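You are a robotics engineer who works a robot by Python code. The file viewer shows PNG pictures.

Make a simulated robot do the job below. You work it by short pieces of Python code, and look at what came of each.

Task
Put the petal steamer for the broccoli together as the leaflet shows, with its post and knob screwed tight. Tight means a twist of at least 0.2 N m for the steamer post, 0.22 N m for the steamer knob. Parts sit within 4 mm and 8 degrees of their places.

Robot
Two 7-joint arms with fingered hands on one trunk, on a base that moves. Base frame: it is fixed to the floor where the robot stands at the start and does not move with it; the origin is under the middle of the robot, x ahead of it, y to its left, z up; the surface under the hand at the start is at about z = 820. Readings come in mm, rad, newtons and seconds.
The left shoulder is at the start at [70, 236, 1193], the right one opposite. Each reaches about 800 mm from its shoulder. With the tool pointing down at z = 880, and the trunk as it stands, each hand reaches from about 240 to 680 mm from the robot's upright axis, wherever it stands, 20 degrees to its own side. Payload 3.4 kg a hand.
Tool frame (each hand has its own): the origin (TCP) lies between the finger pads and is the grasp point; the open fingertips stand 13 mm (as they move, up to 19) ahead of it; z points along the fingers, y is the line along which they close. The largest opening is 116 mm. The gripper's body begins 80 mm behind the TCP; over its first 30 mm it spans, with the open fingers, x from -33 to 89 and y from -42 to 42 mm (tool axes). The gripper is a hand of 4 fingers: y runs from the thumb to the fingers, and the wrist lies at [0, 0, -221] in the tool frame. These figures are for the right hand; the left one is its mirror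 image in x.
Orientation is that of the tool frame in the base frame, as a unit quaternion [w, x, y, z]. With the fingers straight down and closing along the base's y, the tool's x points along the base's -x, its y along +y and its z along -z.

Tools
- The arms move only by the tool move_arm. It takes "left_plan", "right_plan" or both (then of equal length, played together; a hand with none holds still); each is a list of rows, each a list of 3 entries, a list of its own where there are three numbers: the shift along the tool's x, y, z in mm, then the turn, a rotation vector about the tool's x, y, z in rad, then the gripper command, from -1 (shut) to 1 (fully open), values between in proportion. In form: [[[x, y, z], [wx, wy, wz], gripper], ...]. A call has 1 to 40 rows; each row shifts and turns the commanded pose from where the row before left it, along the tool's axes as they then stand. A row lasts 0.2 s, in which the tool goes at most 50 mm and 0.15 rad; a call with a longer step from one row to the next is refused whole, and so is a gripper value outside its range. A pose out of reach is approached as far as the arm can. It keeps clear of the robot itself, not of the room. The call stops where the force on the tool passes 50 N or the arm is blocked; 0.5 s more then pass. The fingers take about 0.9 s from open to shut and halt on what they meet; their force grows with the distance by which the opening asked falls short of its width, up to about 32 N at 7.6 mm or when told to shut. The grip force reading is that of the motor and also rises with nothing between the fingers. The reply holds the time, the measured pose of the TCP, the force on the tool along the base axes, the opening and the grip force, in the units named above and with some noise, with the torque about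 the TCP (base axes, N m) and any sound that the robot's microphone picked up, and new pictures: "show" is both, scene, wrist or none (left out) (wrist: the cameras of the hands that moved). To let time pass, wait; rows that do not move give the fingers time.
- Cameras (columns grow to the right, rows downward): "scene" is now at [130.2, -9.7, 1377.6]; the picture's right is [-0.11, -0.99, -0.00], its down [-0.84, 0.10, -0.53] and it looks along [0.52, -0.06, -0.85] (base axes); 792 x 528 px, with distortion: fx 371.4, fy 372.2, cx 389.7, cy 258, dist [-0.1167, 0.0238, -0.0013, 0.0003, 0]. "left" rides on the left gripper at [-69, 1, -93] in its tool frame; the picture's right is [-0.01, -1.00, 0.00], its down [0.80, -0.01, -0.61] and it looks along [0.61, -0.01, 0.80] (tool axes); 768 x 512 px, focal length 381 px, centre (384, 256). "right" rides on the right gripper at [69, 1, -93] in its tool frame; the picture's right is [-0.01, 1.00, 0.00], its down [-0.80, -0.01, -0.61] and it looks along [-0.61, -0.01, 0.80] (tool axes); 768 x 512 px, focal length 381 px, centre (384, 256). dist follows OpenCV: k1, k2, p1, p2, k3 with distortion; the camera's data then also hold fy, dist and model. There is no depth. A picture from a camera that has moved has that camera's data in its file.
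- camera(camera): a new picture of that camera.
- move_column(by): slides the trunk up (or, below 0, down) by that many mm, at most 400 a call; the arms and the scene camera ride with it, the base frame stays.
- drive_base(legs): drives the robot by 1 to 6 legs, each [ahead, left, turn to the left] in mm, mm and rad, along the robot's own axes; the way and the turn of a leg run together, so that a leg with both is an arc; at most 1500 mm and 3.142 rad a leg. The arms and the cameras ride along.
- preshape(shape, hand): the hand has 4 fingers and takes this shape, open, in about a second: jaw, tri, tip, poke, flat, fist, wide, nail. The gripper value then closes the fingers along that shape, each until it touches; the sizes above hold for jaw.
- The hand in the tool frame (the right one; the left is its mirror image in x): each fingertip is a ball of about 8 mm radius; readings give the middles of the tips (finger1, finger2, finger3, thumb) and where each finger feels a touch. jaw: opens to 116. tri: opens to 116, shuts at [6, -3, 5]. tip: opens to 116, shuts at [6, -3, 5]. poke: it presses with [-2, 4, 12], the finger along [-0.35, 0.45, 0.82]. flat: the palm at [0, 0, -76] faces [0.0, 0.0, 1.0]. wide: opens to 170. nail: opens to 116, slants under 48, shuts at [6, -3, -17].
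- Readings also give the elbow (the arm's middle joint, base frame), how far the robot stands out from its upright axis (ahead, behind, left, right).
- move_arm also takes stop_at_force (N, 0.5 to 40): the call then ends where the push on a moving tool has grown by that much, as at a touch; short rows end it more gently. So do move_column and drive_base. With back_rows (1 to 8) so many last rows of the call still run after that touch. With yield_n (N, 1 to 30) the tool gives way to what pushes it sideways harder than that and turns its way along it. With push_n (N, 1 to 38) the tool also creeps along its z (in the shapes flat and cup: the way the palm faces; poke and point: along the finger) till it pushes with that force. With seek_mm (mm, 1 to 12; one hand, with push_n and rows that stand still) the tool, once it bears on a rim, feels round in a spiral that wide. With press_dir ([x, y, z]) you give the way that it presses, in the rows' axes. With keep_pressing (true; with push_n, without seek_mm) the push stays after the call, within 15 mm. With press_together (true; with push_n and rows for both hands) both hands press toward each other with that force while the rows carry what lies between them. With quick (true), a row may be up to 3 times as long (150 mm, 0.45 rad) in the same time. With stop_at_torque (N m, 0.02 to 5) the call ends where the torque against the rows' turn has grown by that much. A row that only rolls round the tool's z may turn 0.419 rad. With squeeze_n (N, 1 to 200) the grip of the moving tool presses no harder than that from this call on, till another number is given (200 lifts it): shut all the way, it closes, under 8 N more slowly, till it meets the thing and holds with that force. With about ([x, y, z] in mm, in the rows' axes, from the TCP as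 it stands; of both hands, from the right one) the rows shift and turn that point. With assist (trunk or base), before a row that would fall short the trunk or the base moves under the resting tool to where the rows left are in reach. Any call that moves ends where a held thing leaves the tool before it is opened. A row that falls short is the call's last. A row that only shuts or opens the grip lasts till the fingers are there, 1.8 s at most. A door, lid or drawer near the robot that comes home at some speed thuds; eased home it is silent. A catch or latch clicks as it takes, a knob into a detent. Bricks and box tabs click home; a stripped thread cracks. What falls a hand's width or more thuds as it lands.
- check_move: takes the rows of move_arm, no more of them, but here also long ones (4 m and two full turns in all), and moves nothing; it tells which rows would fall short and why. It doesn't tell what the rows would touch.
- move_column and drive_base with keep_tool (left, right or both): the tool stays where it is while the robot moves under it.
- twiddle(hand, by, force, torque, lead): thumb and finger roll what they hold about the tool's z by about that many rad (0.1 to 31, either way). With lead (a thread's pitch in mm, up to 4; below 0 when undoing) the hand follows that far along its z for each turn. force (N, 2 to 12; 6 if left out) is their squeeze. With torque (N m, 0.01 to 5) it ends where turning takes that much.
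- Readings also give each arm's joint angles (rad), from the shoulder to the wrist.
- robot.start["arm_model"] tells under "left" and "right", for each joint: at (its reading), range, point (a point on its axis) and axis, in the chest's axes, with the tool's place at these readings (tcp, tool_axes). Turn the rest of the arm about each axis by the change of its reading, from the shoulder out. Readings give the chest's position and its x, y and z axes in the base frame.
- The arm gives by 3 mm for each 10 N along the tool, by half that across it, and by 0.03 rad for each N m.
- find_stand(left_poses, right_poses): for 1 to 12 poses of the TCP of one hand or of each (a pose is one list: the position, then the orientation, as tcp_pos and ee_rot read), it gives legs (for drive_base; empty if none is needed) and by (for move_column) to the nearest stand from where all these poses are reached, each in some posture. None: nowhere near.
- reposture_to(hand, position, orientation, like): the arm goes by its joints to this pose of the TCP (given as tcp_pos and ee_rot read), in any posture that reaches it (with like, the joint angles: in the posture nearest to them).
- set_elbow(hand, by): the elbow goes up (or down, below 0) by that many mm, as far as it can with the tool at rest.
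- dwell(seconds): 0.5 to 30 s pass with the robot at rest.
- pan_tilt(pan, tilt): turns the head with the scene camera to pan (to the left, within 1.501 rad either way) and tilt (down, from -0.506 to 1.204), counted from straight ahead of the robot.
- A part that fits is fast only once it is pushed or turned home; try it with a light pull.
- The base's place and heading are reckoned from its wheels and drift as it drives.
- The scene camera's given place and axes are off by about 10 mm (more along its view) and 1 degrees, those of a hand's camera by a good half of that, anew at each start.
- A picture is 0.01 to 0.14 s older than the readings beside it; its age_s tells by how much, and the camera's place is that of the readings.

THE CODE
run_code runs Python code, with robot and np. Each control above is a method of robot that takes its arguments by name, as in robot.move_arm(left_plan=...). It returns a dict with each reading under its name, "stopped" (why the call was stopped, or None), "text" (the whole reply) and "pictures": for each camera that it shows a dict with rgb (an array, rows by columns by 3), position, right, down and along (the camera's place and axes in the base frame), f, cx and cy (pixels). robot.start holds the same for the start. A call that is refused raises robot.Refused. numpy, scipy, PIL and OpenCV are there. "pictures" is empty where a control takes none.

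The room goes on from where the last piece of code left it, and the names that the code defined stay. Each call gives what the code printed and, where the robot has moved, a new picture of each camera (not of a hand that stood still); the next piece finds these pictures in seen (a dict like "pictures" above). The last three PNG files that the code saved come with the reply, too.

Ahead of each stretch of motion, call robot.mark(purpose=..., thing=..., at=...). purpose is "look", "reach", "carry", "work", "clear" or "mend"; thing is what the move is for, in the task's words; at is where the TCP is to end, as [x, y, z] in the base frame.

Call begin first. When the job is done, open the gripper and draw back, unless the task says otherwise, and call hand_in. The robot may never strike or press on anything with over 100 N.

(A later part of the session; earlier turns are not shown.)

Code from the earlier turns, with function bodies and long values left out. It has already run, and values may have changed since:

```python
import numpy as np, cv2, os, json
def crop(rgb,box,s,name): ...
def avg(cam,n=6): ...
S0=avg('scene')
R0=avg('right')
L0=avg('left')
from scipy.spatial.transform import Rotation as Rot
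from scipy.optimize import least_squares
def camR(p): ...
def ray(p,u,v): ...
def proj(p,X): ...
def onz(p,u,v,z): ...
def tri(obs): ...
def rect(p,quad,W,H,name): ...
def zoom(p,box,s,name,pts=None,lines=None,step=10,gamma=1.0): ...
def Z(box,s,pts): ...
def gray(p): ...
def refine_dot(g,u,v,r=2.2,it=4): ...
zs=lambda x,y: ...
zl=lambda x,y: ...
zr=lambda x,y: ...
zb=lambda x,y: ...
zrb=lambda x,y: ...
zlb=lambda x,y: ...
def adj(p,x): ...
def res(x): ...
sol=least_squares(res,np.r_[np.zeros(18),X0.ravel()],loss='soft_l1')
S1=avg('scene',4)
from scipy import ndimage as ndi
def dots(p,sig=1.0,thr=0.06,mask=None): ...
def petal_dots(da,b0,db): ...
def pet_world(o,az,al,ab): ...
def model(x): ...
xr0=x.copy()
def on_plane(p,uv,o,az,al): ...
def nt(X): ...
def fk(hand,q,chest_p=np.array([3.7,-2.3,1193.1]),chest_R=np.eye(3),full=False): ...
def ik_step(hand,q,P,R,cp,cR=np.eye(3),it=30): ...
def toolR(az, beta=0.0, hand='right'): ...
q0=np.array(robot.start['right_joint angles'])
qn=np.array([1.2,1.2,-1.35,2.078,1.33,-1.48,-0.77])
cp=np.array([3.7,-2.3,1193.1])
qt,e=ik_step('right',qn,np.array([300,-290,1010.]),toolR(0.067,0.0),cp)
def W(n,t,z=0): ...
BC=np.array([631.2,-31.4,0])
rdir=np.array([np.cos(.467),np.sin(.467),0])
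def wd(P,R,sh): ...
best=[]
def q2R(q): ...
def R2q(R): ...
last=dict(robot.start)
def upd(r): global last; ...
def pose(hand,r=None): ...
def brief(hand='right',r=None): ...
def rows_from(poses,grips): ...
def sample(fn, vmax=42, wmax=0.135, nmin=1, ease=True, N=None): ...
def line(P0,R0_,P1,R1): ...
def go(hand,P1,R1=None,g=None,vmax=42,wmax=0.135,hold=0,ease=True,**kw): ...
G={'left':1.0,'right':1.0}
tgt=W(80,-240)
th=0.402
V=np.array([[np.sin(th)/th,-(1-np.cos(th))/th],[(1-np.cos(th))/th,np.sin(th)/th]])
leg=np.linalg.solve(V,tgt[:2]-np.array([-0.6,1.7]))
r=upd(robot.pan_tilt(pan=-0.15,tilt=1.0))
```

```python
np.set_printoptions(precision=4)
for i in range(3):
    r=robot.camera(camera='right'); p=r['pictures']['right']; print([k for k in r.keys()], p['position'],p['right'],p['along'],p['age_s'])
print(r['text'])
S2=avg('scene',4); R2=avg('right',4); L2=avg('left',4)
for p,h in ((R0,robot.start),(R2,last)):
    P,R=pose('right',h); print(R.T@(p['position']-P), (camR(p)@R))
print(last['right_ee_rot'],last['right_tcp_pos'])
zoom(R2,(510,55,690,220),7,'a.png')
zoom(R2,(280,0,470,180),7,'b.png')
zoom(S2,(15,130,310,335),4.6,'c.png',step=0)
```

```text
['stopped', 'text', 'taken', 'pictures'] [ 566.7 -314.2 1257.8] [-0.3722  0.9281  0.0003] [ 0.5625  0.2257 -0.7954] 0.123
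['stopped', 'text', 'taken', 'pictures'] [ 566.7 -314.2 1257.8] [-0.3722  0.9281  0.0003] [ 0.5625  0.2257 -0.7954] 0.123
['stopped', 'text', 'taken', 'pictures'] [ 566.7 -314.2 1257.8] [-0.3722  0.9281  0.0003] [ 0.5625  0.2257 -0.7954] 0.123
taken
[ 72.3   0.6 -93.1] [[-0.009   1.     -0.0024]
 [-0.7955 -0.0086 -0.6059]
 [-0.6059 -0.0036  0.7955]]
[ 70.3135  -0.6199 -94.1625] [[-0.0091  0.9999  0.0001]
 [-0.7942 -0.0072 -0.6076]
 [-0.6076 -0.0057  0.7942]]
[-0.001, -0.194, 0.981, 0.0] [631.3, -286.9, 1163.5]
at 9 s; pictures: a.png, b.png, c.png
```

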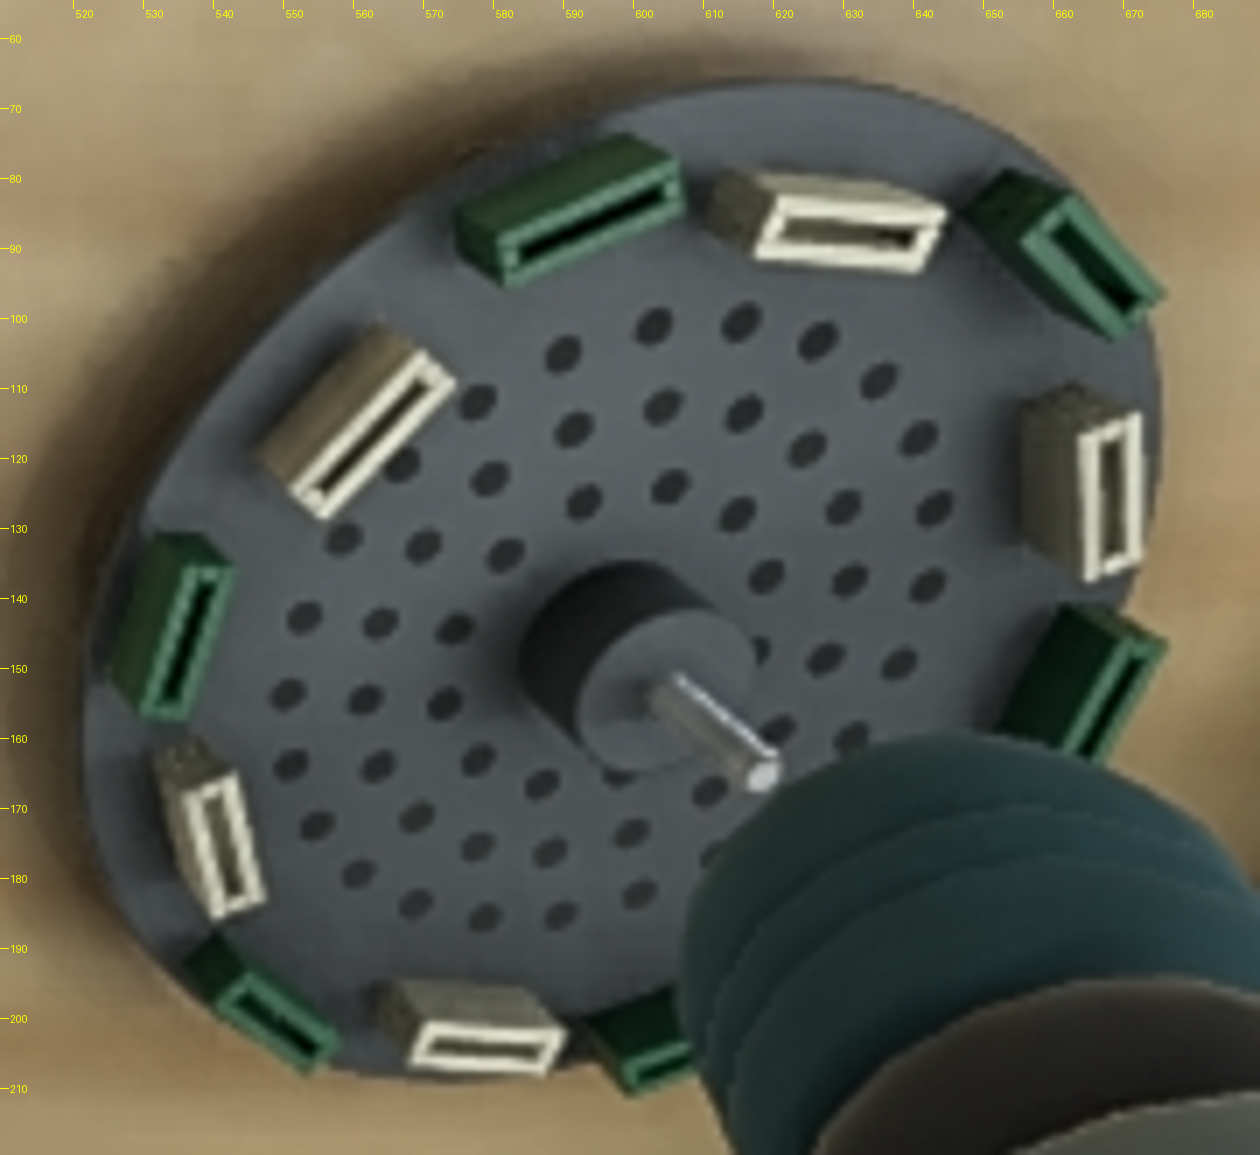

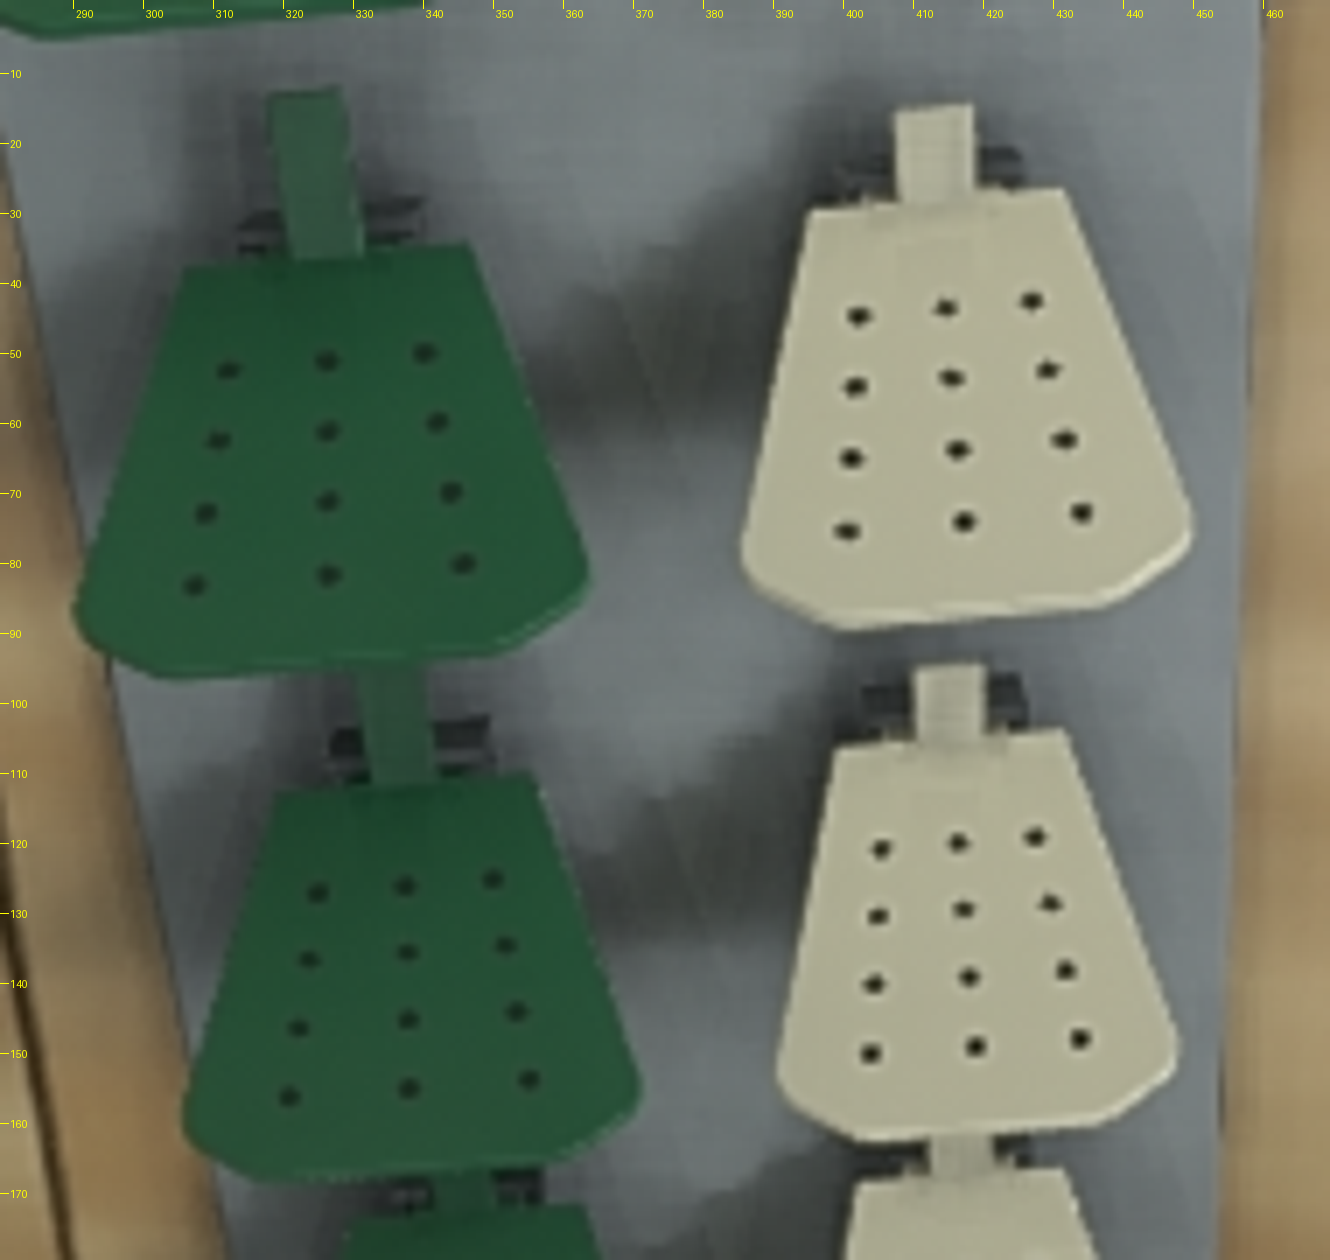

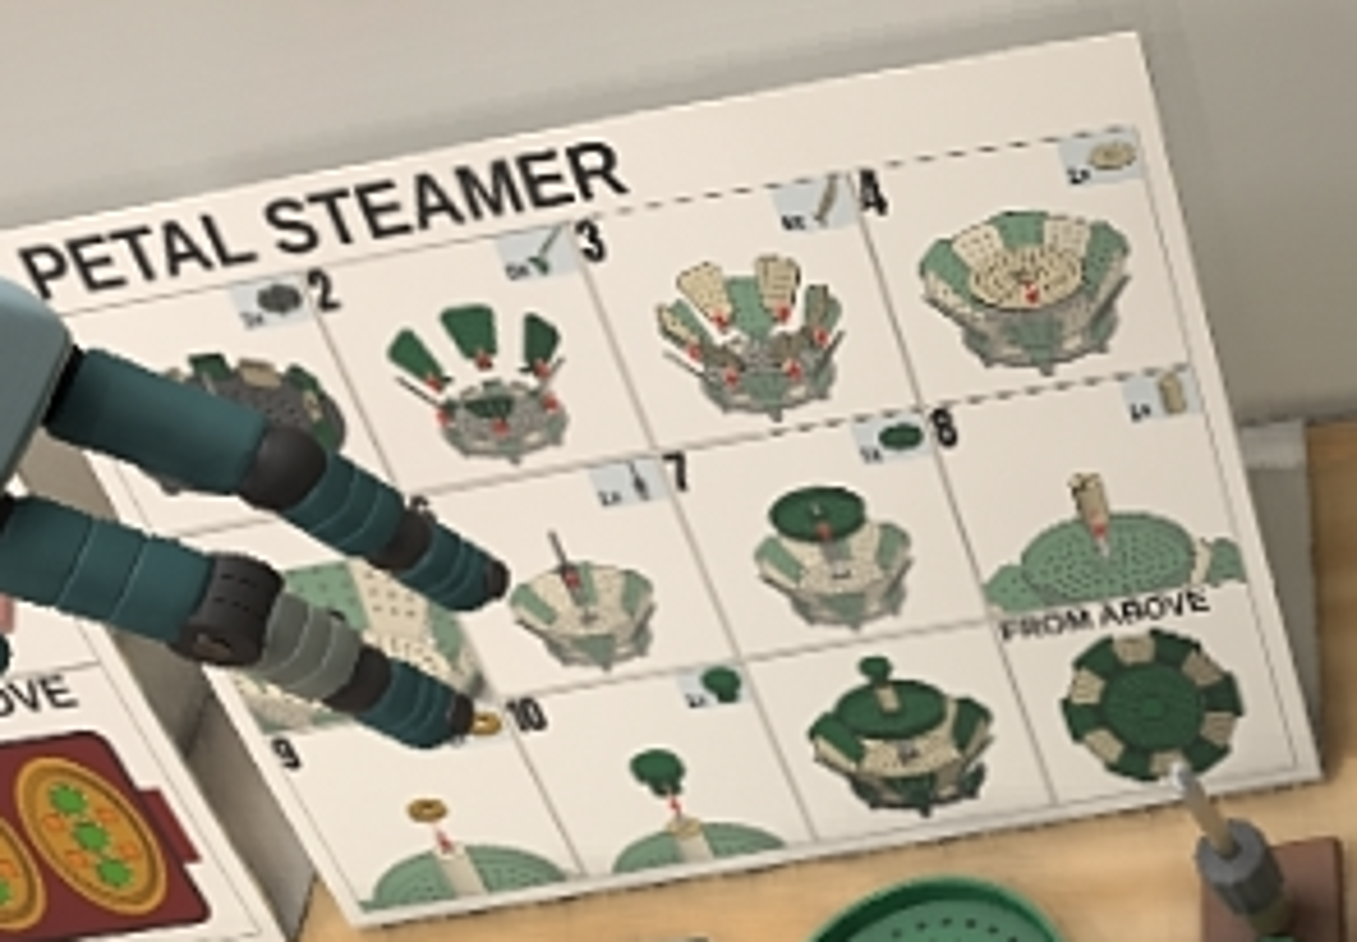

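```python
np.set_printoptions(precision=2)
def chest(r=None):
    r=r or last; return np.array(r['chest position']),np.array(r['chest axes']).T
cp,cR=chest()
bdir=np.sin(.645)*rdir+np.cos(.645)*np.array([0,0,1.])
Pg=xr0[8:11]+35*bdir; print(Pg)
Ppre=Pg+np.array([0,0,75])+12*rdir; Rpre=toolR(.467,0.0)
qt,e=ik_step('right',qn,Ppre,Rpre,cp,cR); print(qt,e)
qc=np.array(last['right_joint angles'])
for s in np.linspace(0,1,6):
    p,R,pts,_=fk('right',qc+(qt-qc)*s,cp,cR,full=True); print(p.round(),R[:,2],pts[3].round())
robot.mark(purpose="reach",thing="green petal",at=Ppre.round(1).tolist())
r=upd(robot.preshape(shape='tip',hand='right')); print(r['right_fingertips'],r['right_opening'])
r=upd(robot.reposture_to(hand='right',position=Ppre.tolist(),orientation=R2q(Rpre),like=qt.tolist())); brief()
R3=avg('right',3); S3=avg('scene',3)
```

```text
[ 547.91 -388.59  878.87]
[ 1.03  1.7  -1.42  2.44  1.31 -1.27 -0.86] 3.382517861165308e-05
[ 629. -288. 1167.] [ 0. -0. -1.] [ 475. -549. 1419.]
[ 645. -366. 1134.] [ 0.05 -0.06 -1.  ] [ 443. -585. 1404.]
[ 637. -417. 1089.] [ 0.05 -0.08 -1.  ] [ 421. -614. 1375.]
[ 616. -432. 1038.] [ 0.03 -0.07 -1.  ] [ 409. -632. 1339.]
[ 589. -416.  990.] [ 0.01 -0.03 -1.  ] [ 410. -640. 1302.]
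[ 559. -383.  954.] [ 0. -0. -1.] [ 422. -638. 1272.]
[[18.6, 66.8, 4.9], [-18.6, 66.3, 5.2], [-18.7, -66.2, 5.6], [19.4, -65.8, 5.3]] 115.9
t 13.8 stop None P [558.2, -383.2, 953.3] F [0.4, 0.3, -0.9] T [0.02, -0.01, 0.03] open 115.9 gf 0.1
   q [0.908, 1.716, -1.292, 2.449, 1.33, -1.258, -0.862] chest [167.5, -190.6, 1261.1] []
at 14 s; pictures: scene, right
```

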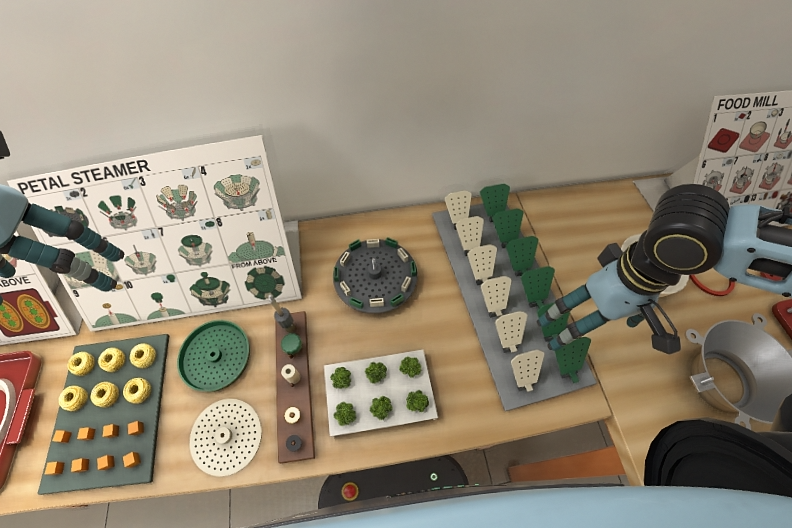

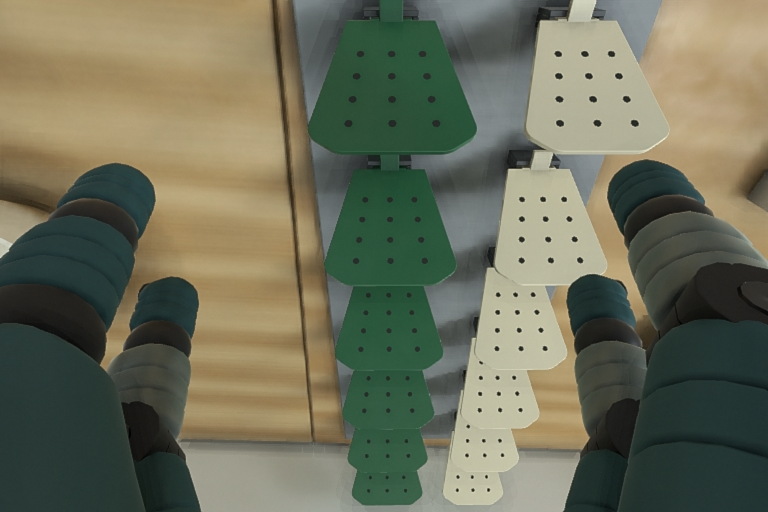

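```python
# base holes: unproject from R2 to see the pattern
D2=dots(R2,1.6,0.05)
m=(D2[:,0]>540)&(D2[:,0]<650)&(D2[:,1]>95)&(D2[:,1]<192)
pr=adj(R2,sol.x[12:18])
Hh=np.array([onz(pr,*d,838) for d in D2[m]])
c0=onz(pr,596.5,146.5,838); print(c0)
def circfit(c):
    rr=np.hypot(*(Hh[:,:2]-c).T); return rr
from scipy.optimize import minimize
def cost(x):
    rr=circfit(x[:2]); d=np.min(np.abs(rr[:,None]-x[2:5][None]),axis=1); return np.sum(np.minimum(d,2)**2)
o=min((minimize(cost,np.r_[c0[:2]+d,26,37,48],method='Nelder-Mead') for d in ([0,0],[2,0],[-2,0],[0,2],[0,-2])),key=lambda o:o.fun); print(o.x,o.fun)
rr=circfit(o.x[:2]); an=np.degrees(np.arctan2(*(Hh[:,:2]-o.x[:2]).T[::-1]))
for R_ in o.x[2:5]:
    a=np.sort(an[np.abs(rr-R_)<2]); print(round(R_,1),a,np.diff(a))
zoom(R3,(295,0,680,200),3.6,'a.png',step=20,gamma=0.75)
```

```text
[630.06 -35.1  838.  ]
[630.03 -35.97  24.2   36.12  48.29] 42.256337041557856
24.2 [-162.05 -132.07 -102.19  -72.24  -42.68  -12.77   17.2    45.47  109.52  137.95  168.05] [29.98 29.88 29.95 29.56 29.91 29.96 28.28 64.05 28.43 30.09]
36.1 [-172.21 -152.19 -132.27 -112.13  -92.24  -72.26  -52.29  -32.54  -12.64    7.44   27.26   47.68   67.86   88.22  107.83  127.98  147.91  167.89] [20.02 19.92 20.14 19.9  19.98 19.97 19.75 19.9  20.08 19.83 20.42 20.18 20.36 19.61 20.14 19.93 19.98]
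48.3 [-177.14 -162.27 -147.27 -132.23 -117.22 -102.26  -87.35  -72.22  -57.27  -42.44  -27.52  -12.44    2.44   17.51   32.47   47.52   92.17  107.91
  122.95  137.96  152.86  167.89] [14.87 15.   15.04 15.01 14.96 14.91 15.12 14.95 14.84 14.92 15.07 14.88 15.07 14.96 15.06 44.65 15.74 15.04 15.01 14.9  15.03]
at 14 s; pictures: a.png
```

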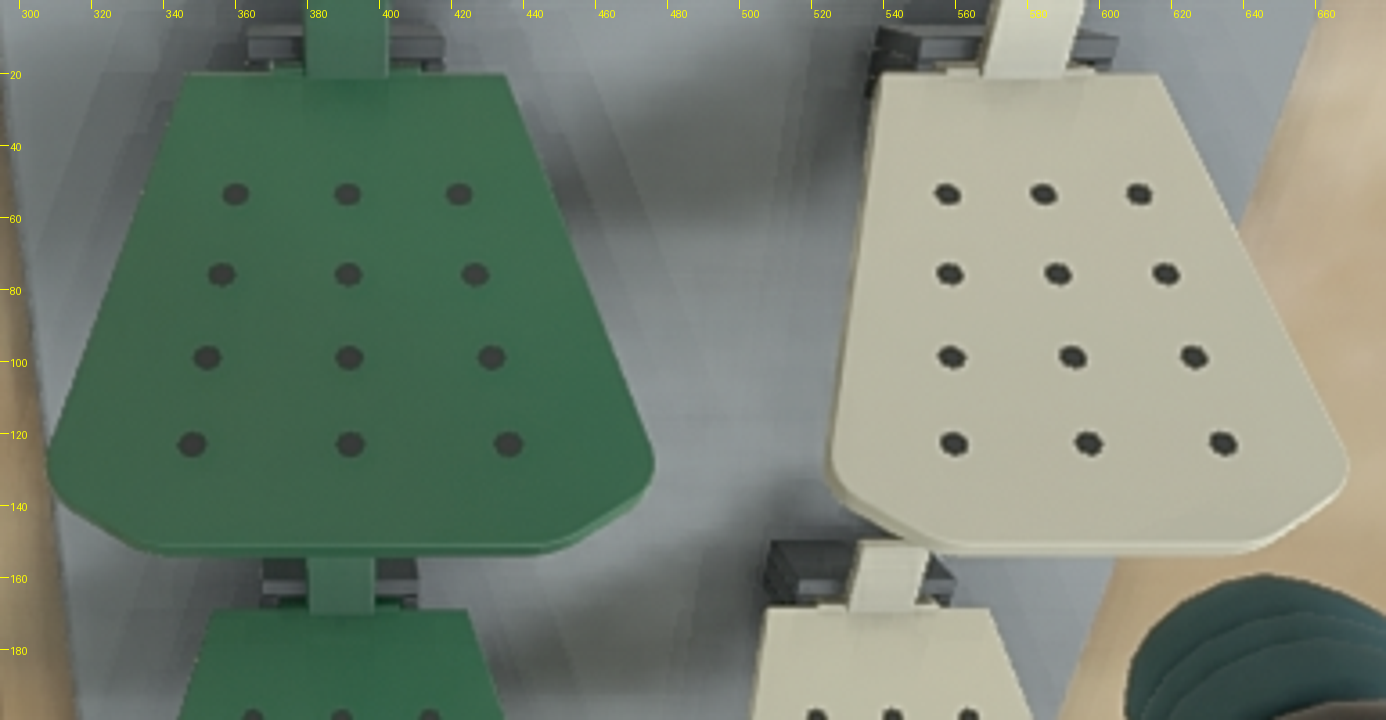

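```python
HB=np.array([[R_*np.cos(2*np.pi*k/n),R_*np.sin(2*np.pi*k/n),0] for R_,n in ((24,12),(36,18),(48,24)) for k in range(n)])
def Rz(a): return Rot.from_rotvec([0,0,a]).as_matrix()
def base_pts(b,pts=HB): return np.array(b[:3])+pts@Rz(b[3]).T
def blob(g,u,v,r,it=5):
    # centroid of a dark spot of radius about r px
    Rr=1.35*r+1.0
    for _ in range(it):
        R=int(np.ceil(Rr+1.5)); x0=int(round(u));y0=int(round(v))
        if x0-R<0 or y0-R<0 or x0+R>=g.shape[1] or y0+R>=g.shape[0]: return None
        ys,xs=np.mgrid[y0-R:y0+R+1,x0-R:x0+R+1]; w=g[ys,xs]; dd=np.hypot(xs-u,ys-v)
        ring=(dd>Rr)&(dd<Rr+1.5); bg=np.median(w[ring])
        Wt=np.clip(bg-w,0,None)*(dd<=Rr); mx=Wt.max(); Wt=np.clip(Wt-0.2*mx,0,0.65*mx if r>2 else mx)
        if Wt.sum()<=0: return None
        u=(Wt*xs).sum()/Wt.sum(); v=(Wt*ys).sum()/Wt.sum()
    rs=np.percentile(w[ring],92)-np.percentile(w[ring],8)
    if mx<0.1*bg or mx<5 or rs>0.6*mx: return None
    a=(Wt>0.3*Wt.max()).sum()
    if r>2 and not(0.35*np.pi*r*r<a<1.9*np.pi*r*r): return None
    return u,v
def find(p,X,rad,tol=3.0,g=None):
    g=gray(p) if g is None else g; uv=proj(p,X); dep=(X-p['position'])@np.array(p['along']); idx=[];out=[]
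    for i,(q,d) in enumerate(zip(uv,dep)):
        if d<20 or not(3<q[0]<g.shape[1]-3 and 3<q[1]<g.shape[0]-3): continue
        b=blob(g,q[0],q[1],rad*p['f']/d)
        if b is not None and np.hypot(b[0]-q[0],b[1]-q[1])<tol: idx.append(i); out.append(b)
    return np.array(idx,int),np.array(out).reshape(-1,2)
def shift_search(p,X,rad,rng_=14):
    # best image shift that puts the predicted spots on dark spots
    g=np.log(gray(p)+8); dep=np.median((X-p['position'])@np.array(p['along'])); sig=max(0.9,rad*p['f']/dep/1.4)
    L=ndi.gaussian_laplace(g,sig)*sig**2; L=np.clip(L,-0.15,0.15); uv=proj(p,X); best=(-1e9,0,0)
    for dx in np.arange(-rng_,rng_+.1,1):
        for dy in np.arange(-rng_,rng_+.1,1):
            s=ndi.map_coordinates(L,[uv[:,1]+dy,uv[:,0]+dx],order=1,cval=0).sum()
            if s>best[0]: best=(s,dx,dy)
    return best[1:]
def find2(p,X,rad,rng_=10,tol=3.0):
    dx,dy=shift_search(p,X,rad,rng_); q=dict(p); q['cx']=p['cx']+dx; q['cy']=p['cy']+dy
    return find(q,X,rad,tol)
def moved(p,s):
    q=dict(p); R=Rz(s[2]); c=np.array([400,-100,0.]); q['position']=c+R@(np.array(p['position'])-c)+[s[0],s[1],0]
    for k in ('right','down','along'): q[k]=R@np.array(p[k])
    return q
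views={'R0':(R0,'R',1),'S0':(S0,'S',1),'S1':(S1,'S',1),'R2':(R2,'R',0),'S2':(S2,'S',0),'R3':(R3,'R',0)}
par={'S':sol.x[:6].copy(),'L':sol.x[6:12].copy(),'R':sol.x[12:18].copy(),'st':np.zeros(3),'rack':xr0.copy(),'base':np.array([630,-35,838,np.radians(-12.3)])}
def cam(v,par):
    p,c,st=v; q=adj(p,par[c]); return moved(q,par['st']) if st else q
obs=[]
for nme,v in views.items():
    q=cam(v,par); M=model(par['rack'])
    for k in range(12):
        if nme=='R3' or k==0:
            sel=np.arange(12*k,12*k+12) if nme=='R3' else np.arange(144)
            i,uv=find2(q,M[sel],1.4,rng_=9 if nme=='R3' else 4,tol=2.0)
            if len(i)>=5: obs.append((nme,'rack',sel[i],uv))
    if nme!='R3':
        i,uv=find2(q,base_pts(par['base']),2.0,rng_=3,tol=1.8); obs.append((nme,'base',i,uv))
print([(o[0],o[1],len(o[2])) for o in obs])
def pack(par,keys): return np.concatenate([par[k] for k in keys])
def unpack(x,par,keys):
    p=dict(par); i=0
    for k in keys: n=len(par[k]); p[k]=x[i:i+n]; i+=n
    return p
SG={'S':np.array([5,5,8,.01,.01,.01]),'L':np.array([3,3,5,.006,.006,.006]),'R':np.array([3,3,5,.006,.006,.006])}
def resid(par,split=False):
    cs={n:cam(v,par) for n,v in views.items()}; M={'rack':model(par['rack'])}; r=[]
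    for n,w,i,uv in obs:
        X=M['rack'][i] if w=='rack' else base_pts(par[w])[i]
        r.append(((proj(cs[n],X)-uv)/0.3).ravel())
    if split: return r
    return np.concatenate(r+[par[c]/SG[c] for c in 'SLR']+[par['st']/[8,8,.02]])
def solve(keys):
    global par
    s=least_squares(lambda x:resid(unpack(x,par,keys)),pack(par,keys),loss='soft_l1',x_scale='jac'); par=unpack(s.x,par,keys); return s
s=solve(['S','R','st','rack','base'])
np.set_printoptions(precision=4)
for k,v in par.items(): print(k,v)
print([(o[0],o[1],round(float(np.std(r)*.3),2)) for o,r in zip(obs,resid(par,True))])
```

```text
[('R0', 'rack', 131), ('R0', 'base', 28), ('S0', 'rack', 130), ('S0', 'base', 41), ('S1', 'rack', 126), ('S1', 'base', 44), ('R2', 'rack', 96), ('R2', 'base', 46), ('S2', 'rack', 144), ('S2', 'base', 44), ('R3', 'rack', 10), ('R3', 'rack', 12), ('R3', 'rack', 10), ('R3', 'rack', 7), ('R3', 'rack', 6), ('R3', 'rack', 11), ('R3', 'rack', 12), ('R3', 'rack', 12), ('R3', 'rack', 9), ('R3', 'rack', 7), ('R3', 'rack', 6)]
S [-1.5341 -1.4238  5.0599 -0.0032 -0.005   0.0197]
L [-0.1791  1.7585 -2.8589  0.0016 -0.0052  0.0062]
R [ 3.0446 -6.9789 13.5611 -0.0001  0.0013  0.0046]
st [ 2.5314 -0.4112 -0.0008]
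rack [   0.4526  487.0148 -321.9731  855.584     0.6466   10.9712   11.0293    1.188   522.0321 -393.8323  855.3422    0.6464   10.9994   12.7917
    1.4361   67.8664]
base [627.8254 -35.8329 839.6864  -0.2265]
[('R0', 'rack', 0.1), ('R0', 'base', 0.16), ('S0', 'rack', 0.26), ('S0', 'base', 0.24), ('S1', 'rack', 0.12), ('S1', 'base', 0.11), ('R2', 'rack', 0.13), ('R2', 'base', 0.21), ('S2', 'rack', 0.21), ('S2', 'base', 0.22), ('R3', 'rack', 0.08), ('R3', 'rack', 0.07), ('R3', 'rack', 0.14), ('R3', 'rack', 0.05), ('R3', 'rack', 0.07), ('R3', 'rack', 0.18), ('R3', 'rack', 0.05), ('R3', 'rack', 0.08), ('R3', 'rack', 0.09), ('R3', 'rack', 0.61), ('R3', 'rack', 0.06)]
at 14 s; pictures: none, as the robot has not moved
```

```python
# nominal mount (tool frame)
def ortho(R): U,_,Vt=np.linalg.svd(R); return U@Vt
MR={'right':ortho(np.array([[-0.009,1,-0.001],[-0.7945,-0.0078,-0.607],[-0.607,-0.0048,0.7945]])),'left':None}
MP={'right':np.array([69.,1,-93]),'left':np.array([-69.,1,-93])}
MR['left']=ortho(camR(L0)@q2R([0,0,1,0]))
def tool_from(p,hand='right'):
    R=ortho(camR(p)).T@MR[hand]; return np.array(p['position'])-R@MP[hand],R
for p in (R0,R2,R3): P,R=tool_from(p); print(P,R2q(R))
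print(Ppre,R2q(Rpre))
def ball_outline(p,c,r,n=40):
    d=c-p['position']; L=np.linalg.norm(d); d=d/L; a=np.cross(d,[0.1,0.2,1]); a/=np.linalg.norm(a); b=np.cross(d,a)
    t=np.linspace(0,2*np.pi,n); return proj(p,c-d*r*r/L+r*np.sqrt(1-(r/L)**2)*(np.cos(t)[:,None]*a+np.sin(t)[:,None]*b))
P,R=tool_from(R3); tips=np.array(last['right_fingertips'])
for nm,x in (('a.png',np.zeros(6)),('b.png',par['R'])):
    q=adj(R3,x); zoom(R3,(0,120,768,400),1.8,nm,lines=[ball_outline(q,P+R@t,8) for t in tips],step=50,gamma=0.7)
```

```text
[ 391.2628 -267.464  1094.297 ] [-0.0007374133330402831, -2.3860276231200733e-05, 0.9999994735647466, 0.0007131076309333059]
[ 630.801  -288.9716 1164.7109] [-0.00057123476201118, -0.19397275670387432, 0.981006636576172, -0.0004715305425045802]
[ 558.488  -384.0712  953.2019] [-0.0002703303340525581, -0.23090715818054583, 0.9729749224516842, 0.0012694497367147545]
[ 558.6232 -383.183   953.8738] [0.0, -0.2313839525991475, 0.9728625116015085, 0.0]
at 14 s; pictures: a.png, b.png
```

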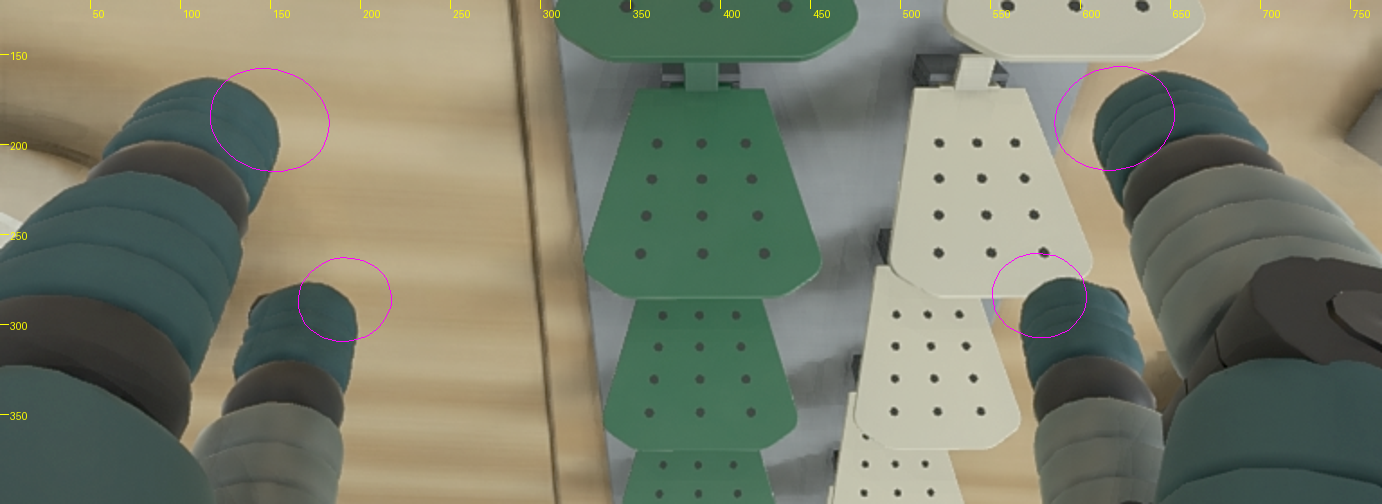

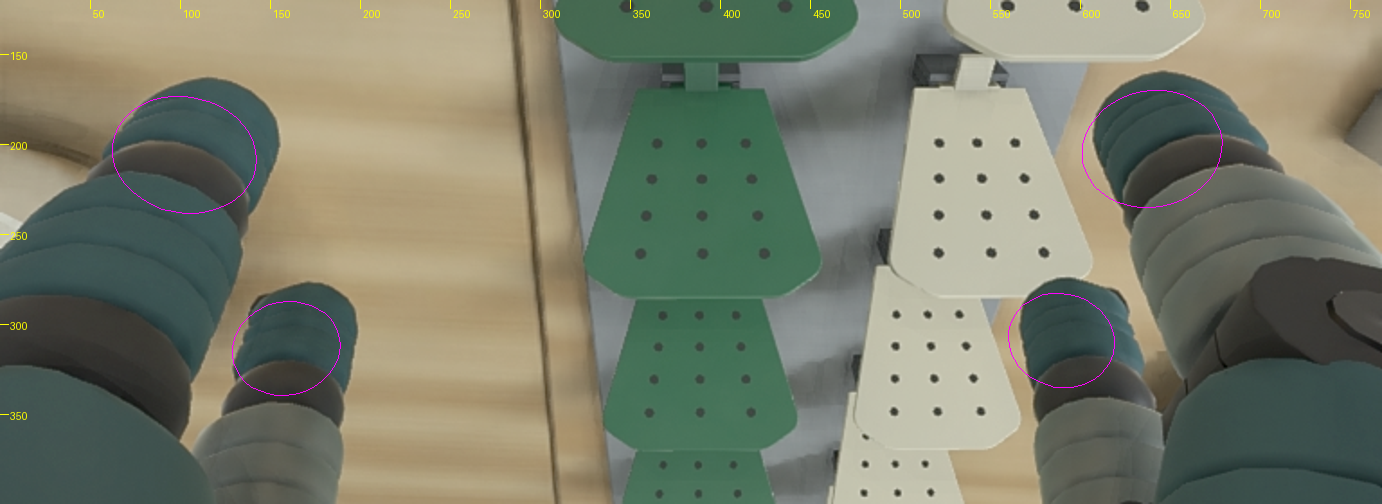

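```python
def edge_along(img,c,ang,r0,r1,chan):
    rs=np.arange(r0,r1,0.25); u=c[0]+rs*np.cos(ang); v=c[1]+rs*np.sin(ang)
    pr=ndi.map_coordinates(chan,[v,u],order=1); d=np.gradient(ndi.gaussian_filter1d(pr,2)); i=np.argmax(d); return (u[i],v[i])
ch=R3['rgb'][...,0].astype(float); ch2=R2['rgb'][...,0].astype(float)
tipO=[]
for t,c,a0,a1,r0,r1,chn in ((0,(640,190),150,290,18,45,ch2),(1,(594,302),170,275,15,38,ch2),(2,(171,304),265,370,15,38,ch2),(3,(122,193),250,390,18,45,ch2)):
    tipO.append(np.array([edge_along(None,c,np.radians(a),r0,r1,chn) for a in np.linspace(a0,a1,12)]))
def tip_res(x,rad,hand='right',p=None,O=None,tips=None):
    P,R=tool_from(p,hand); q=adj(p,x); r=[]
    for t,o in zip(tips,O):
        c=P+R@t
        for uv in o:
            oo,d=ray(q,*uv); w=c-oo; r.append(np.linalg.norm(w-d*(w@d))-rad)
    return np.array(r)
tips0=np.array(robot.start['right_fingertips'])
s=least_squares(lambda x:np.r_[tip_res(x[:6],x[6],p=R2,O=tipO,tips=tips0)/0.3,(x[3:6]-par['R'][3:])/0.002],np.r_[par['R'],8]); print(s.x,np.std(s.fun)*.3)
s=least_squares(lambda x:np.r_[tip_res(x[:6],8,p=R2,O=tipO,tips=tips0)/0.3,(x[3:6]-par['R'][3:])/0.002],np.r_[par['R']]); print(s.x,np.std(s.fun)*.3)
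P,R=tool_from(R2); q=adj(R2,s.x)
zoom(R2,(0,120,768,400),1.8,'a.png',lines=[ball_outline(q,P+R@t,8) for t in tips0],pts=np.concatenate(tipO),step=50,gamma=0.7)
```

```text
[ 1.2433 -3.7324 12.6247  0.0026 -0.0035  0.0059  8.3136] 0.5352637842010025
[ 1.2588 -3.3982 12.0413  0.0032 -0.0035  0.0059] 0.5409019630312666
at 14 s; pictures: a.png
```

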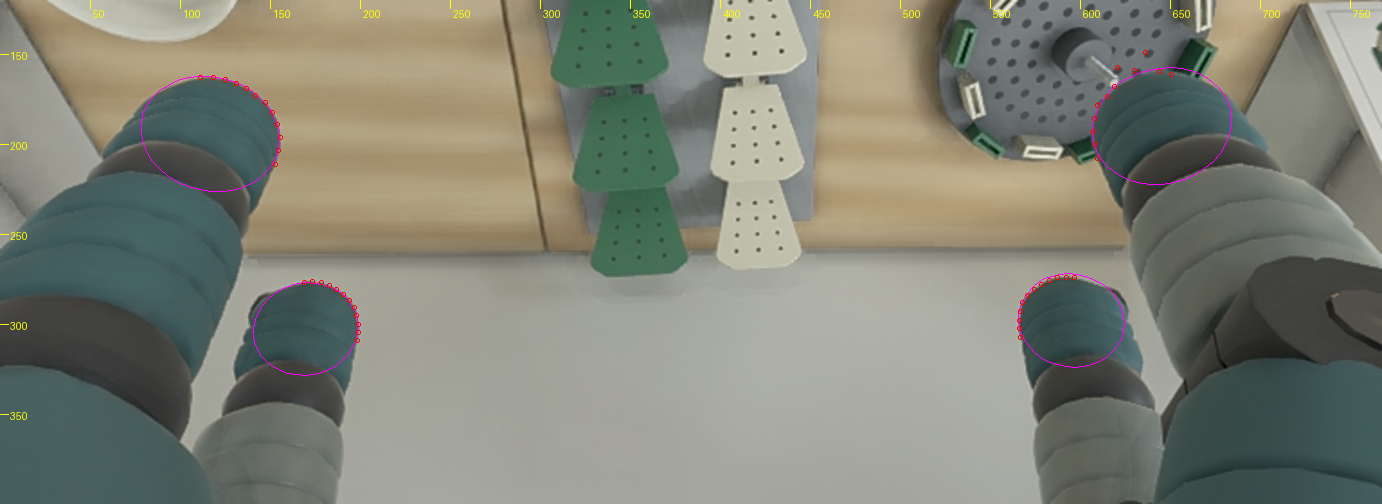

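```python
tipO[0]=np.array([edge_along(None,(640,190),np.radians(a),18,45,ch) for a in np.linspace(160,290,12)])
s=least_squares(lambda x:np.r_[tip_res(x[:6],8,p=R2,O=tipO,tips=tips0)/0.3,(x[3:6]-par['R'][3:])/0.002],np.r_[par['R']]); print(s.x,np.std(s.fun)*.3)
_resid0=resid
def resid(par,split=False):
    r=_resid0(par,split)
    if split: return r
    return np.r_[r,tip_res(par['R'],8,p=R2,O=tipO,tips=tips0)/0.6]
SG['R']=np.array([3,3,10,.006,.006,.006])
s=solve(['S','R','st','rack','base'])
for k,v in par.items(): print(k,v)
print([(o[0],o[1],round(float(np.std(r)*.3),2)) for o,r in zip(obs,resid(par,True))], np.std(tip_res(par['R'],8,p=R2,O=tipO,tips=tips0)))
q3=adj(R3,par['R']); x=par['rack']
for q in Z((295,0),3.6,[(186,74),(505,74),(48,455),(52,490),(70,512),(140,543),(555,543),(630,510),(651,485),(654,455),(305,77),(388,77)]): print('G',on_plane(q3,q,x[8:11],x[0],x[11]))
for q in Z((295,0),3.6,[(882,74),(1158,74),(833,455),(838,487),(855,510),(935,543),(1255,543),(1325,510),(1346,485),(1348,455),(985,77),(1072,77)]): print('C',on_plane(q3,q,x[1:4],x[0],x[4]))
```

```text
[ 0.747  -3.9991 11.998   0.0002 -0.0005  0.003 ] 0.14208984105054084
S [ 0.3599 -4.8614  2.1826 -0.0038 -0.0052  0.0197]
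L [-0.1791  1.7585 -2.8589  0.0016 -0.0052  0.0062]
R [ 0.7087 -4.1908 11.1757 -0.0008  0.0022  0.0044]
st [ 3.1173 -0.1137 -0.0004]
rack [   0.4533  488.6657 -323.649   859.3364    0.6454   10.9785   11.0282    1.1903  523.7382 -395.4776  859.0741    0.6448   11.0027   12.7848
    1.4366   67.8913]
base [629.3874 -37.2503 843.4106  -0.2259]
[('R0', 'rack', 0.11), ('R0', 'base', 0.16), ('S0', 'rack', 0.28), ('S0', 'base', 0.28), ('S1', 'rack', 0.13), ('S1', 'base', 0.11), ('R2', 'rack', 0.12), ('R2', 'base', 0.21), ('S2', 'rack', 0.21), ('S2', 'base', 0.22), ('R3', 'rack', 0.05), ('R3', 'rack', 0.06), ('R3', 'rack', 0.14), ('R3', 'rack', 0.06), ('R3', 'rack', 0.07), ('R3', 'rack', 0.12), ('R3', 'rack', 0.05), ('R3', 'rack', 0.07), ('R3', 'rack', 0.09), ('R3', 'rack', 0.61), ('R3', 'rack', 0.08)] 0.365307590276897
G [-17.3764 -18.8401]
G [-17.4143  18.8193]
G [ 34.1858 -32.6043]
G [ 38.482  -31.9701]
G [ 41.1511 -29.931 ]
G [ 44.8779 -22.3781]
G [44.9605 21.5376]
G [41.0112 29.7549]
G [37.9725 32.2134]
G [34.2765 32.7974]
G [-16.9463  -4.8079]
G [-16.956    4.9835]
C [-17.3814 -16.5561]
C [-17.4144  16.2118]
C [ 34.2702 -27.8273]
C [ 38.208  -27.7063]
C [ 41.0062 -26.1863]
C [ 44.9833 -18.1237]
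C [45.0474 15.939 ]
C [41.0918 24.2102]
C [38.0489 27.0984]
C [34.3477 28.0826]
C [-16.9488  -4.3995]
C [-16.959    5.9228]
at 14 s; pictures: none, as the robot has not moved
```

```python
np.set_printoptions(precision=2)
def gv(w): return float(np.clip(2*w/116-1,-1,1))
def frame(az,al):
    r=np.array([np.cos(az),np.sin(az),0]); s=np.array([-np.sin(az),np.cos(az),0]); up=np.array([0,0,1.])
    b=np.sin(al)*r+np.cos(al)*up; return r,s,b
AZ=par['rack'][0]; AL=0.645
rdir,sdir,bdir=frame(AZ,AL)
def rack_o(col,k): x=par['rack']; return (x[8:11] if col=='G' else x[1:4])+k*x[15]*rdir
Pg=rack_o('G',0)+33*bdir; print(Pg)
def shot(hand='right',n=1):
    p=avg(hand,n); P,R=tool_from(p,hand); last[hand+'_tcp_pos']=P.tolist(); last[hand+'_ee_rot']=R2q(R); return p
shot()
r=go('right',Pg+[0,0,42]+6*rdir,toolR(AZ,0.0),g=gv(71),hold=2); brief(); print(r['right_fingertips'])
R4=shot(n=2); print(pose('right')[0])
```

```text
[ 541.57 -386.79  885.44]
t 15.1 stop None P [548.2, -383.1, 929.0] F [0.3, 0.1, -0.7] T [0.01, -0.03, -0.02] open 51.4 gf 0.1
   q [0.848, 1.691, -1.344, 2.452, 1.227, -1.206, -0.801] chest [167.5, -190.5, 1261.1] []
[[19.2, 30.5, 3.6], [-18.7, 31.6, 4.0], [-19.1, -31.2, 4.0], [18.8, -35.7, 4.5]]
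[ 547.87 -385.3   927.46]
at 15 s; pictures: scene, right
```

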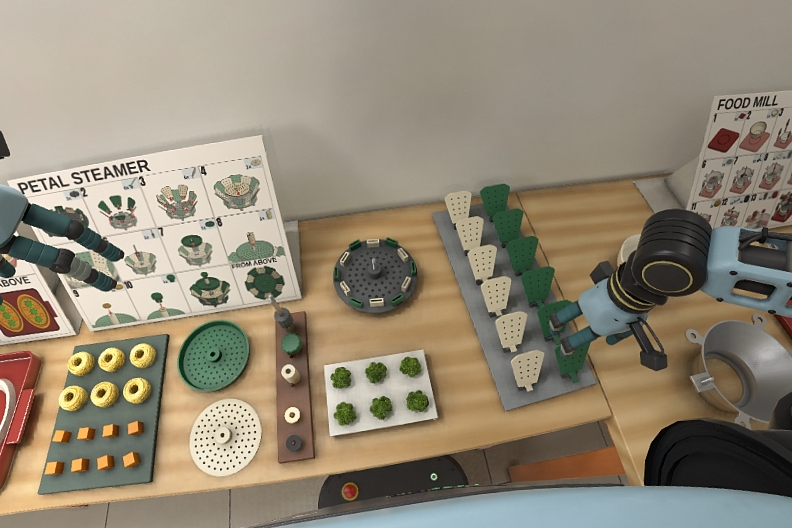

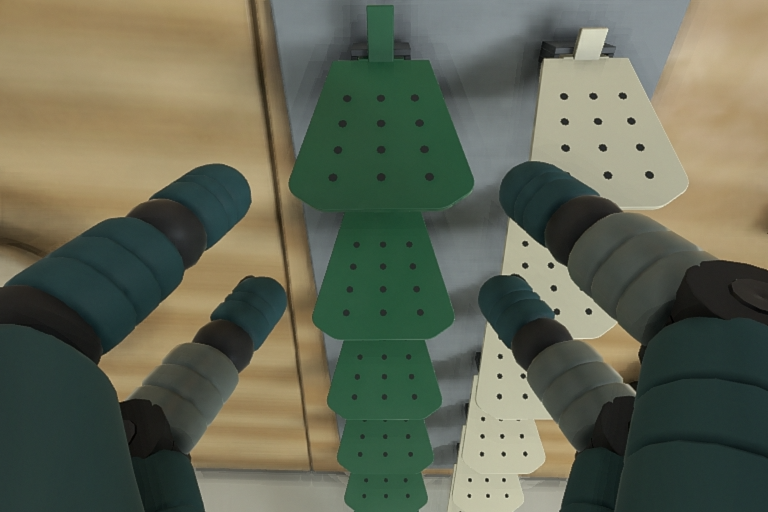

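```python
r=upd(robot.dwell(seconds=0.5)); brief(); print(r['right_fingertips']); print(r['text'])
R4=shot(n=2)
```

```text
t 15.8 stop None P [548.1, -383.1, 929.1] F [-0.8, 0.1, 0.1] T [0.01, -0.01, -0.01] open 71.7 gf 0.0
   q [0.848, 1.691, -1.344, 2.452, 1.227, -1.206, -0.801] chest [167.5, -190.5, 1261.1] []
[[19.3, 43.5, 4.8], [-19.0, 42.5, 4.6], [-18.8, -43.1, 5.4], [18.6, -44.2, 4.8]]
t: 15.8
left_tcp_pos: [382.6, 245.5, 1140.8]
left_ee_rot: [-0.001, -0.193, 0.981, 0.0]
left_contact_force: [-0.4, 0.3, -0.2]
left_mean force: [-0.02, -0.16, -0.38]
left_ft_torque: [0.0, -0.01, 0.0]
left_opening: 115.8
left_grasp_force: 0.0
left_shape: jaw
left_fingertips: [[-19.4, 66.3, 5.0], [19.5, 65.8, 4.9], [18.6, -65.7, 5.7], [-19.3, -65.7, 5.3]]
left_joint angles: [1.785, 1.424, -1.445, 2.155, -1.354, 1.833, -0.81]
left_elbow: [101.9, 324.6, 1278.3]
right_tcp_pos: [548.1, -383.1, 929.1]
right_ee_rot: [-0.001, -0.227, 0.974, -0.003]
right_contact_force: [-0.8, 0.1, 0.1]
right_mean force: [0.02, -0.42, 0.22]
right_ft_torque: [0.01, -0.01, -0.01]
right_opening: 71.7
right_grasp_force: 0.0
right_shape: tip
right_fingertips: [[19.3, 43.5, 4.8], [-19.0, 42.5, 4.6], [-18.8, -43.1, 5.4], [18.6, -44.2, 4.8]]
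right_joint angles: [0.848, 1.691, -1.344, 2.452, 1.227, -1.206, -0.801]
right_elbow: [428.7, -636.5, 1272.3]
trunk travel left (down, up): [-770.0, 170.0]
robot x, y, heading: [168.5, -193.4, 0.394]
stands out: [463.0, 263.0, 568.0, 577.0]
chest position: [167.5, -190.5, 1261.1]
chest axes: [[0.9245, 0.3813, -0.0015], [-0.3813, 0.9245, 0.0], [0.0014, 0.0005, 1.0]]
head pan, tilt: [-0.152, 0.998]
at 16 s; pictures: scene
```

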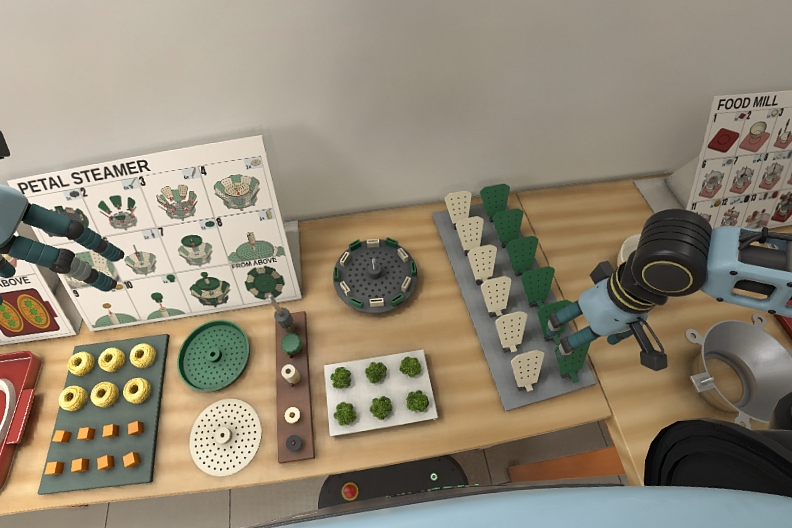

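```python
AL=0.6455
def pet_model(col):
    ab=petal_dots(11.0,11.03,1.19) if col=='C' else petal_dots(11.0,12.785,1.437)
    return np.c_[ab[:,0]*np.sin(AL),ab[:,1],ab[:,0]*np.cos(AL)]
def bl(a,s,d=0.0): return np.array([a*np.sin(AL)+d*np.cos(AL),s,a*np.cos(AL)-d*np.sin(AL)])
def hc(p,hand='right'): return adj(p,par['R' if hand=='right' else 'L'])
def pnp(q,M,o,R,rad,rng_=10,tol=3.0,prior=None,g=None,minn=5):
    i,uv=find2(q,o+M@R.T,rad,rng_,tol)
    x=np.zeros(6)
    for it in range(3):
        if len(i)<minn: return None
        def f(x):
            r=((proj(q,o+x[:3]+M[i]@(Rot.from_rotvec(x[3:]).as_matrix()@R).T)-uv)/0.15).ravel()
            return r if prior is None else np.r_[r,x/prior]
        s=least_squares(f,x,loss='soft_l1',x_scale=[1,1,1,.02,.02,.02]); x=s.x; n=len(i); e=np.std(s.fun[:2*n])*.15
        if it<2: i,uv=find(q,o+x[:3]+M@(Rot.from_rotvec(x[3:]).as_matrix()@R).T,rad,tol=2.0 if it==0 else 1.0)
    return o+x[:3],Rot.from_rotvec(x[3:]).as_matrix()@R,n,e
def ypr(R): return np.degrees(Rot.from_matrix(R).as_euler('ZYX'))
for p in (R3,R4):
  for col,k in (('G',0),('G',1),('C',0)):
    o,R,n,e=pnp(hc(p),pet_model(col),rack_o(col,k),Rz(AZ),1.4); print(col,k,o,o-rack_o(col,k),ypr(R),n,round(e,2))
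zoom(R4,(320,0,640,80),4.4,'a.png',gamma=0.6)
cp,cR=chest(); qc=np.array(last['right_joint angles'])
Pp=rack_o('G',0)+Rz(AZ)@bl(35.5,0,1.25); Rt=toolR(AZ,0); Pt=Pp-Rt@[-19,0,4]
for dz in (0,20,35): print(Pt+[0,0,dz],*ik_step('right',qc,Pt+[0,0,dz],Rt,cp,cR))
```

```text
G 0 [ 523.66 -395.46  859.26] [-0.08  0.01  0.18] [25.97 -0.16  0.07] 12 0.03
G 1 [ 584.73 -365.75  859.21] [-0.05 -0.01  0.13] [25.88 -0.21 -0.02] 12 0.04
C 0 [ 488.62 -323.69  859.5 ] [-0.04 -0.04  0.16] [25.99 -0.23  0.06] 12 0.02
G 0 [ 524.8  -396.25  858.24] [ 1.06 -0.77 -0.84] [26.08 -0.2   0.07] 12 0.03
G 1 [ 585.81 -366.4   858.26] [ 1.03 -0.65 -0.81] [26.09 -0.04  0.1 ] 12 0.02
C 0 [ 489.61 -324.45  858.42] [ 0.95 -0.8  -0.92] [26.11 -0.29  0.11] 11 0.03
[ 526.75 -394.01  890.68] [ 0.76  1.68 -1.44  2.43  1.08 -1.08 -0.76] 6.306448043800912e-08
[ 526.75 -394.01  910.68] [ 0.79  1.73 -1.41  2.47  1.14 -1.12 -0.78] 2.345398983901426e-05
[ 526.75 -394.01  925.68] [ 0.82  1.76 -1.38  2.5   1.19 -1.14 -0.8 ] 2.113278566342791e-05
at 16 s; pictures: a.png
```

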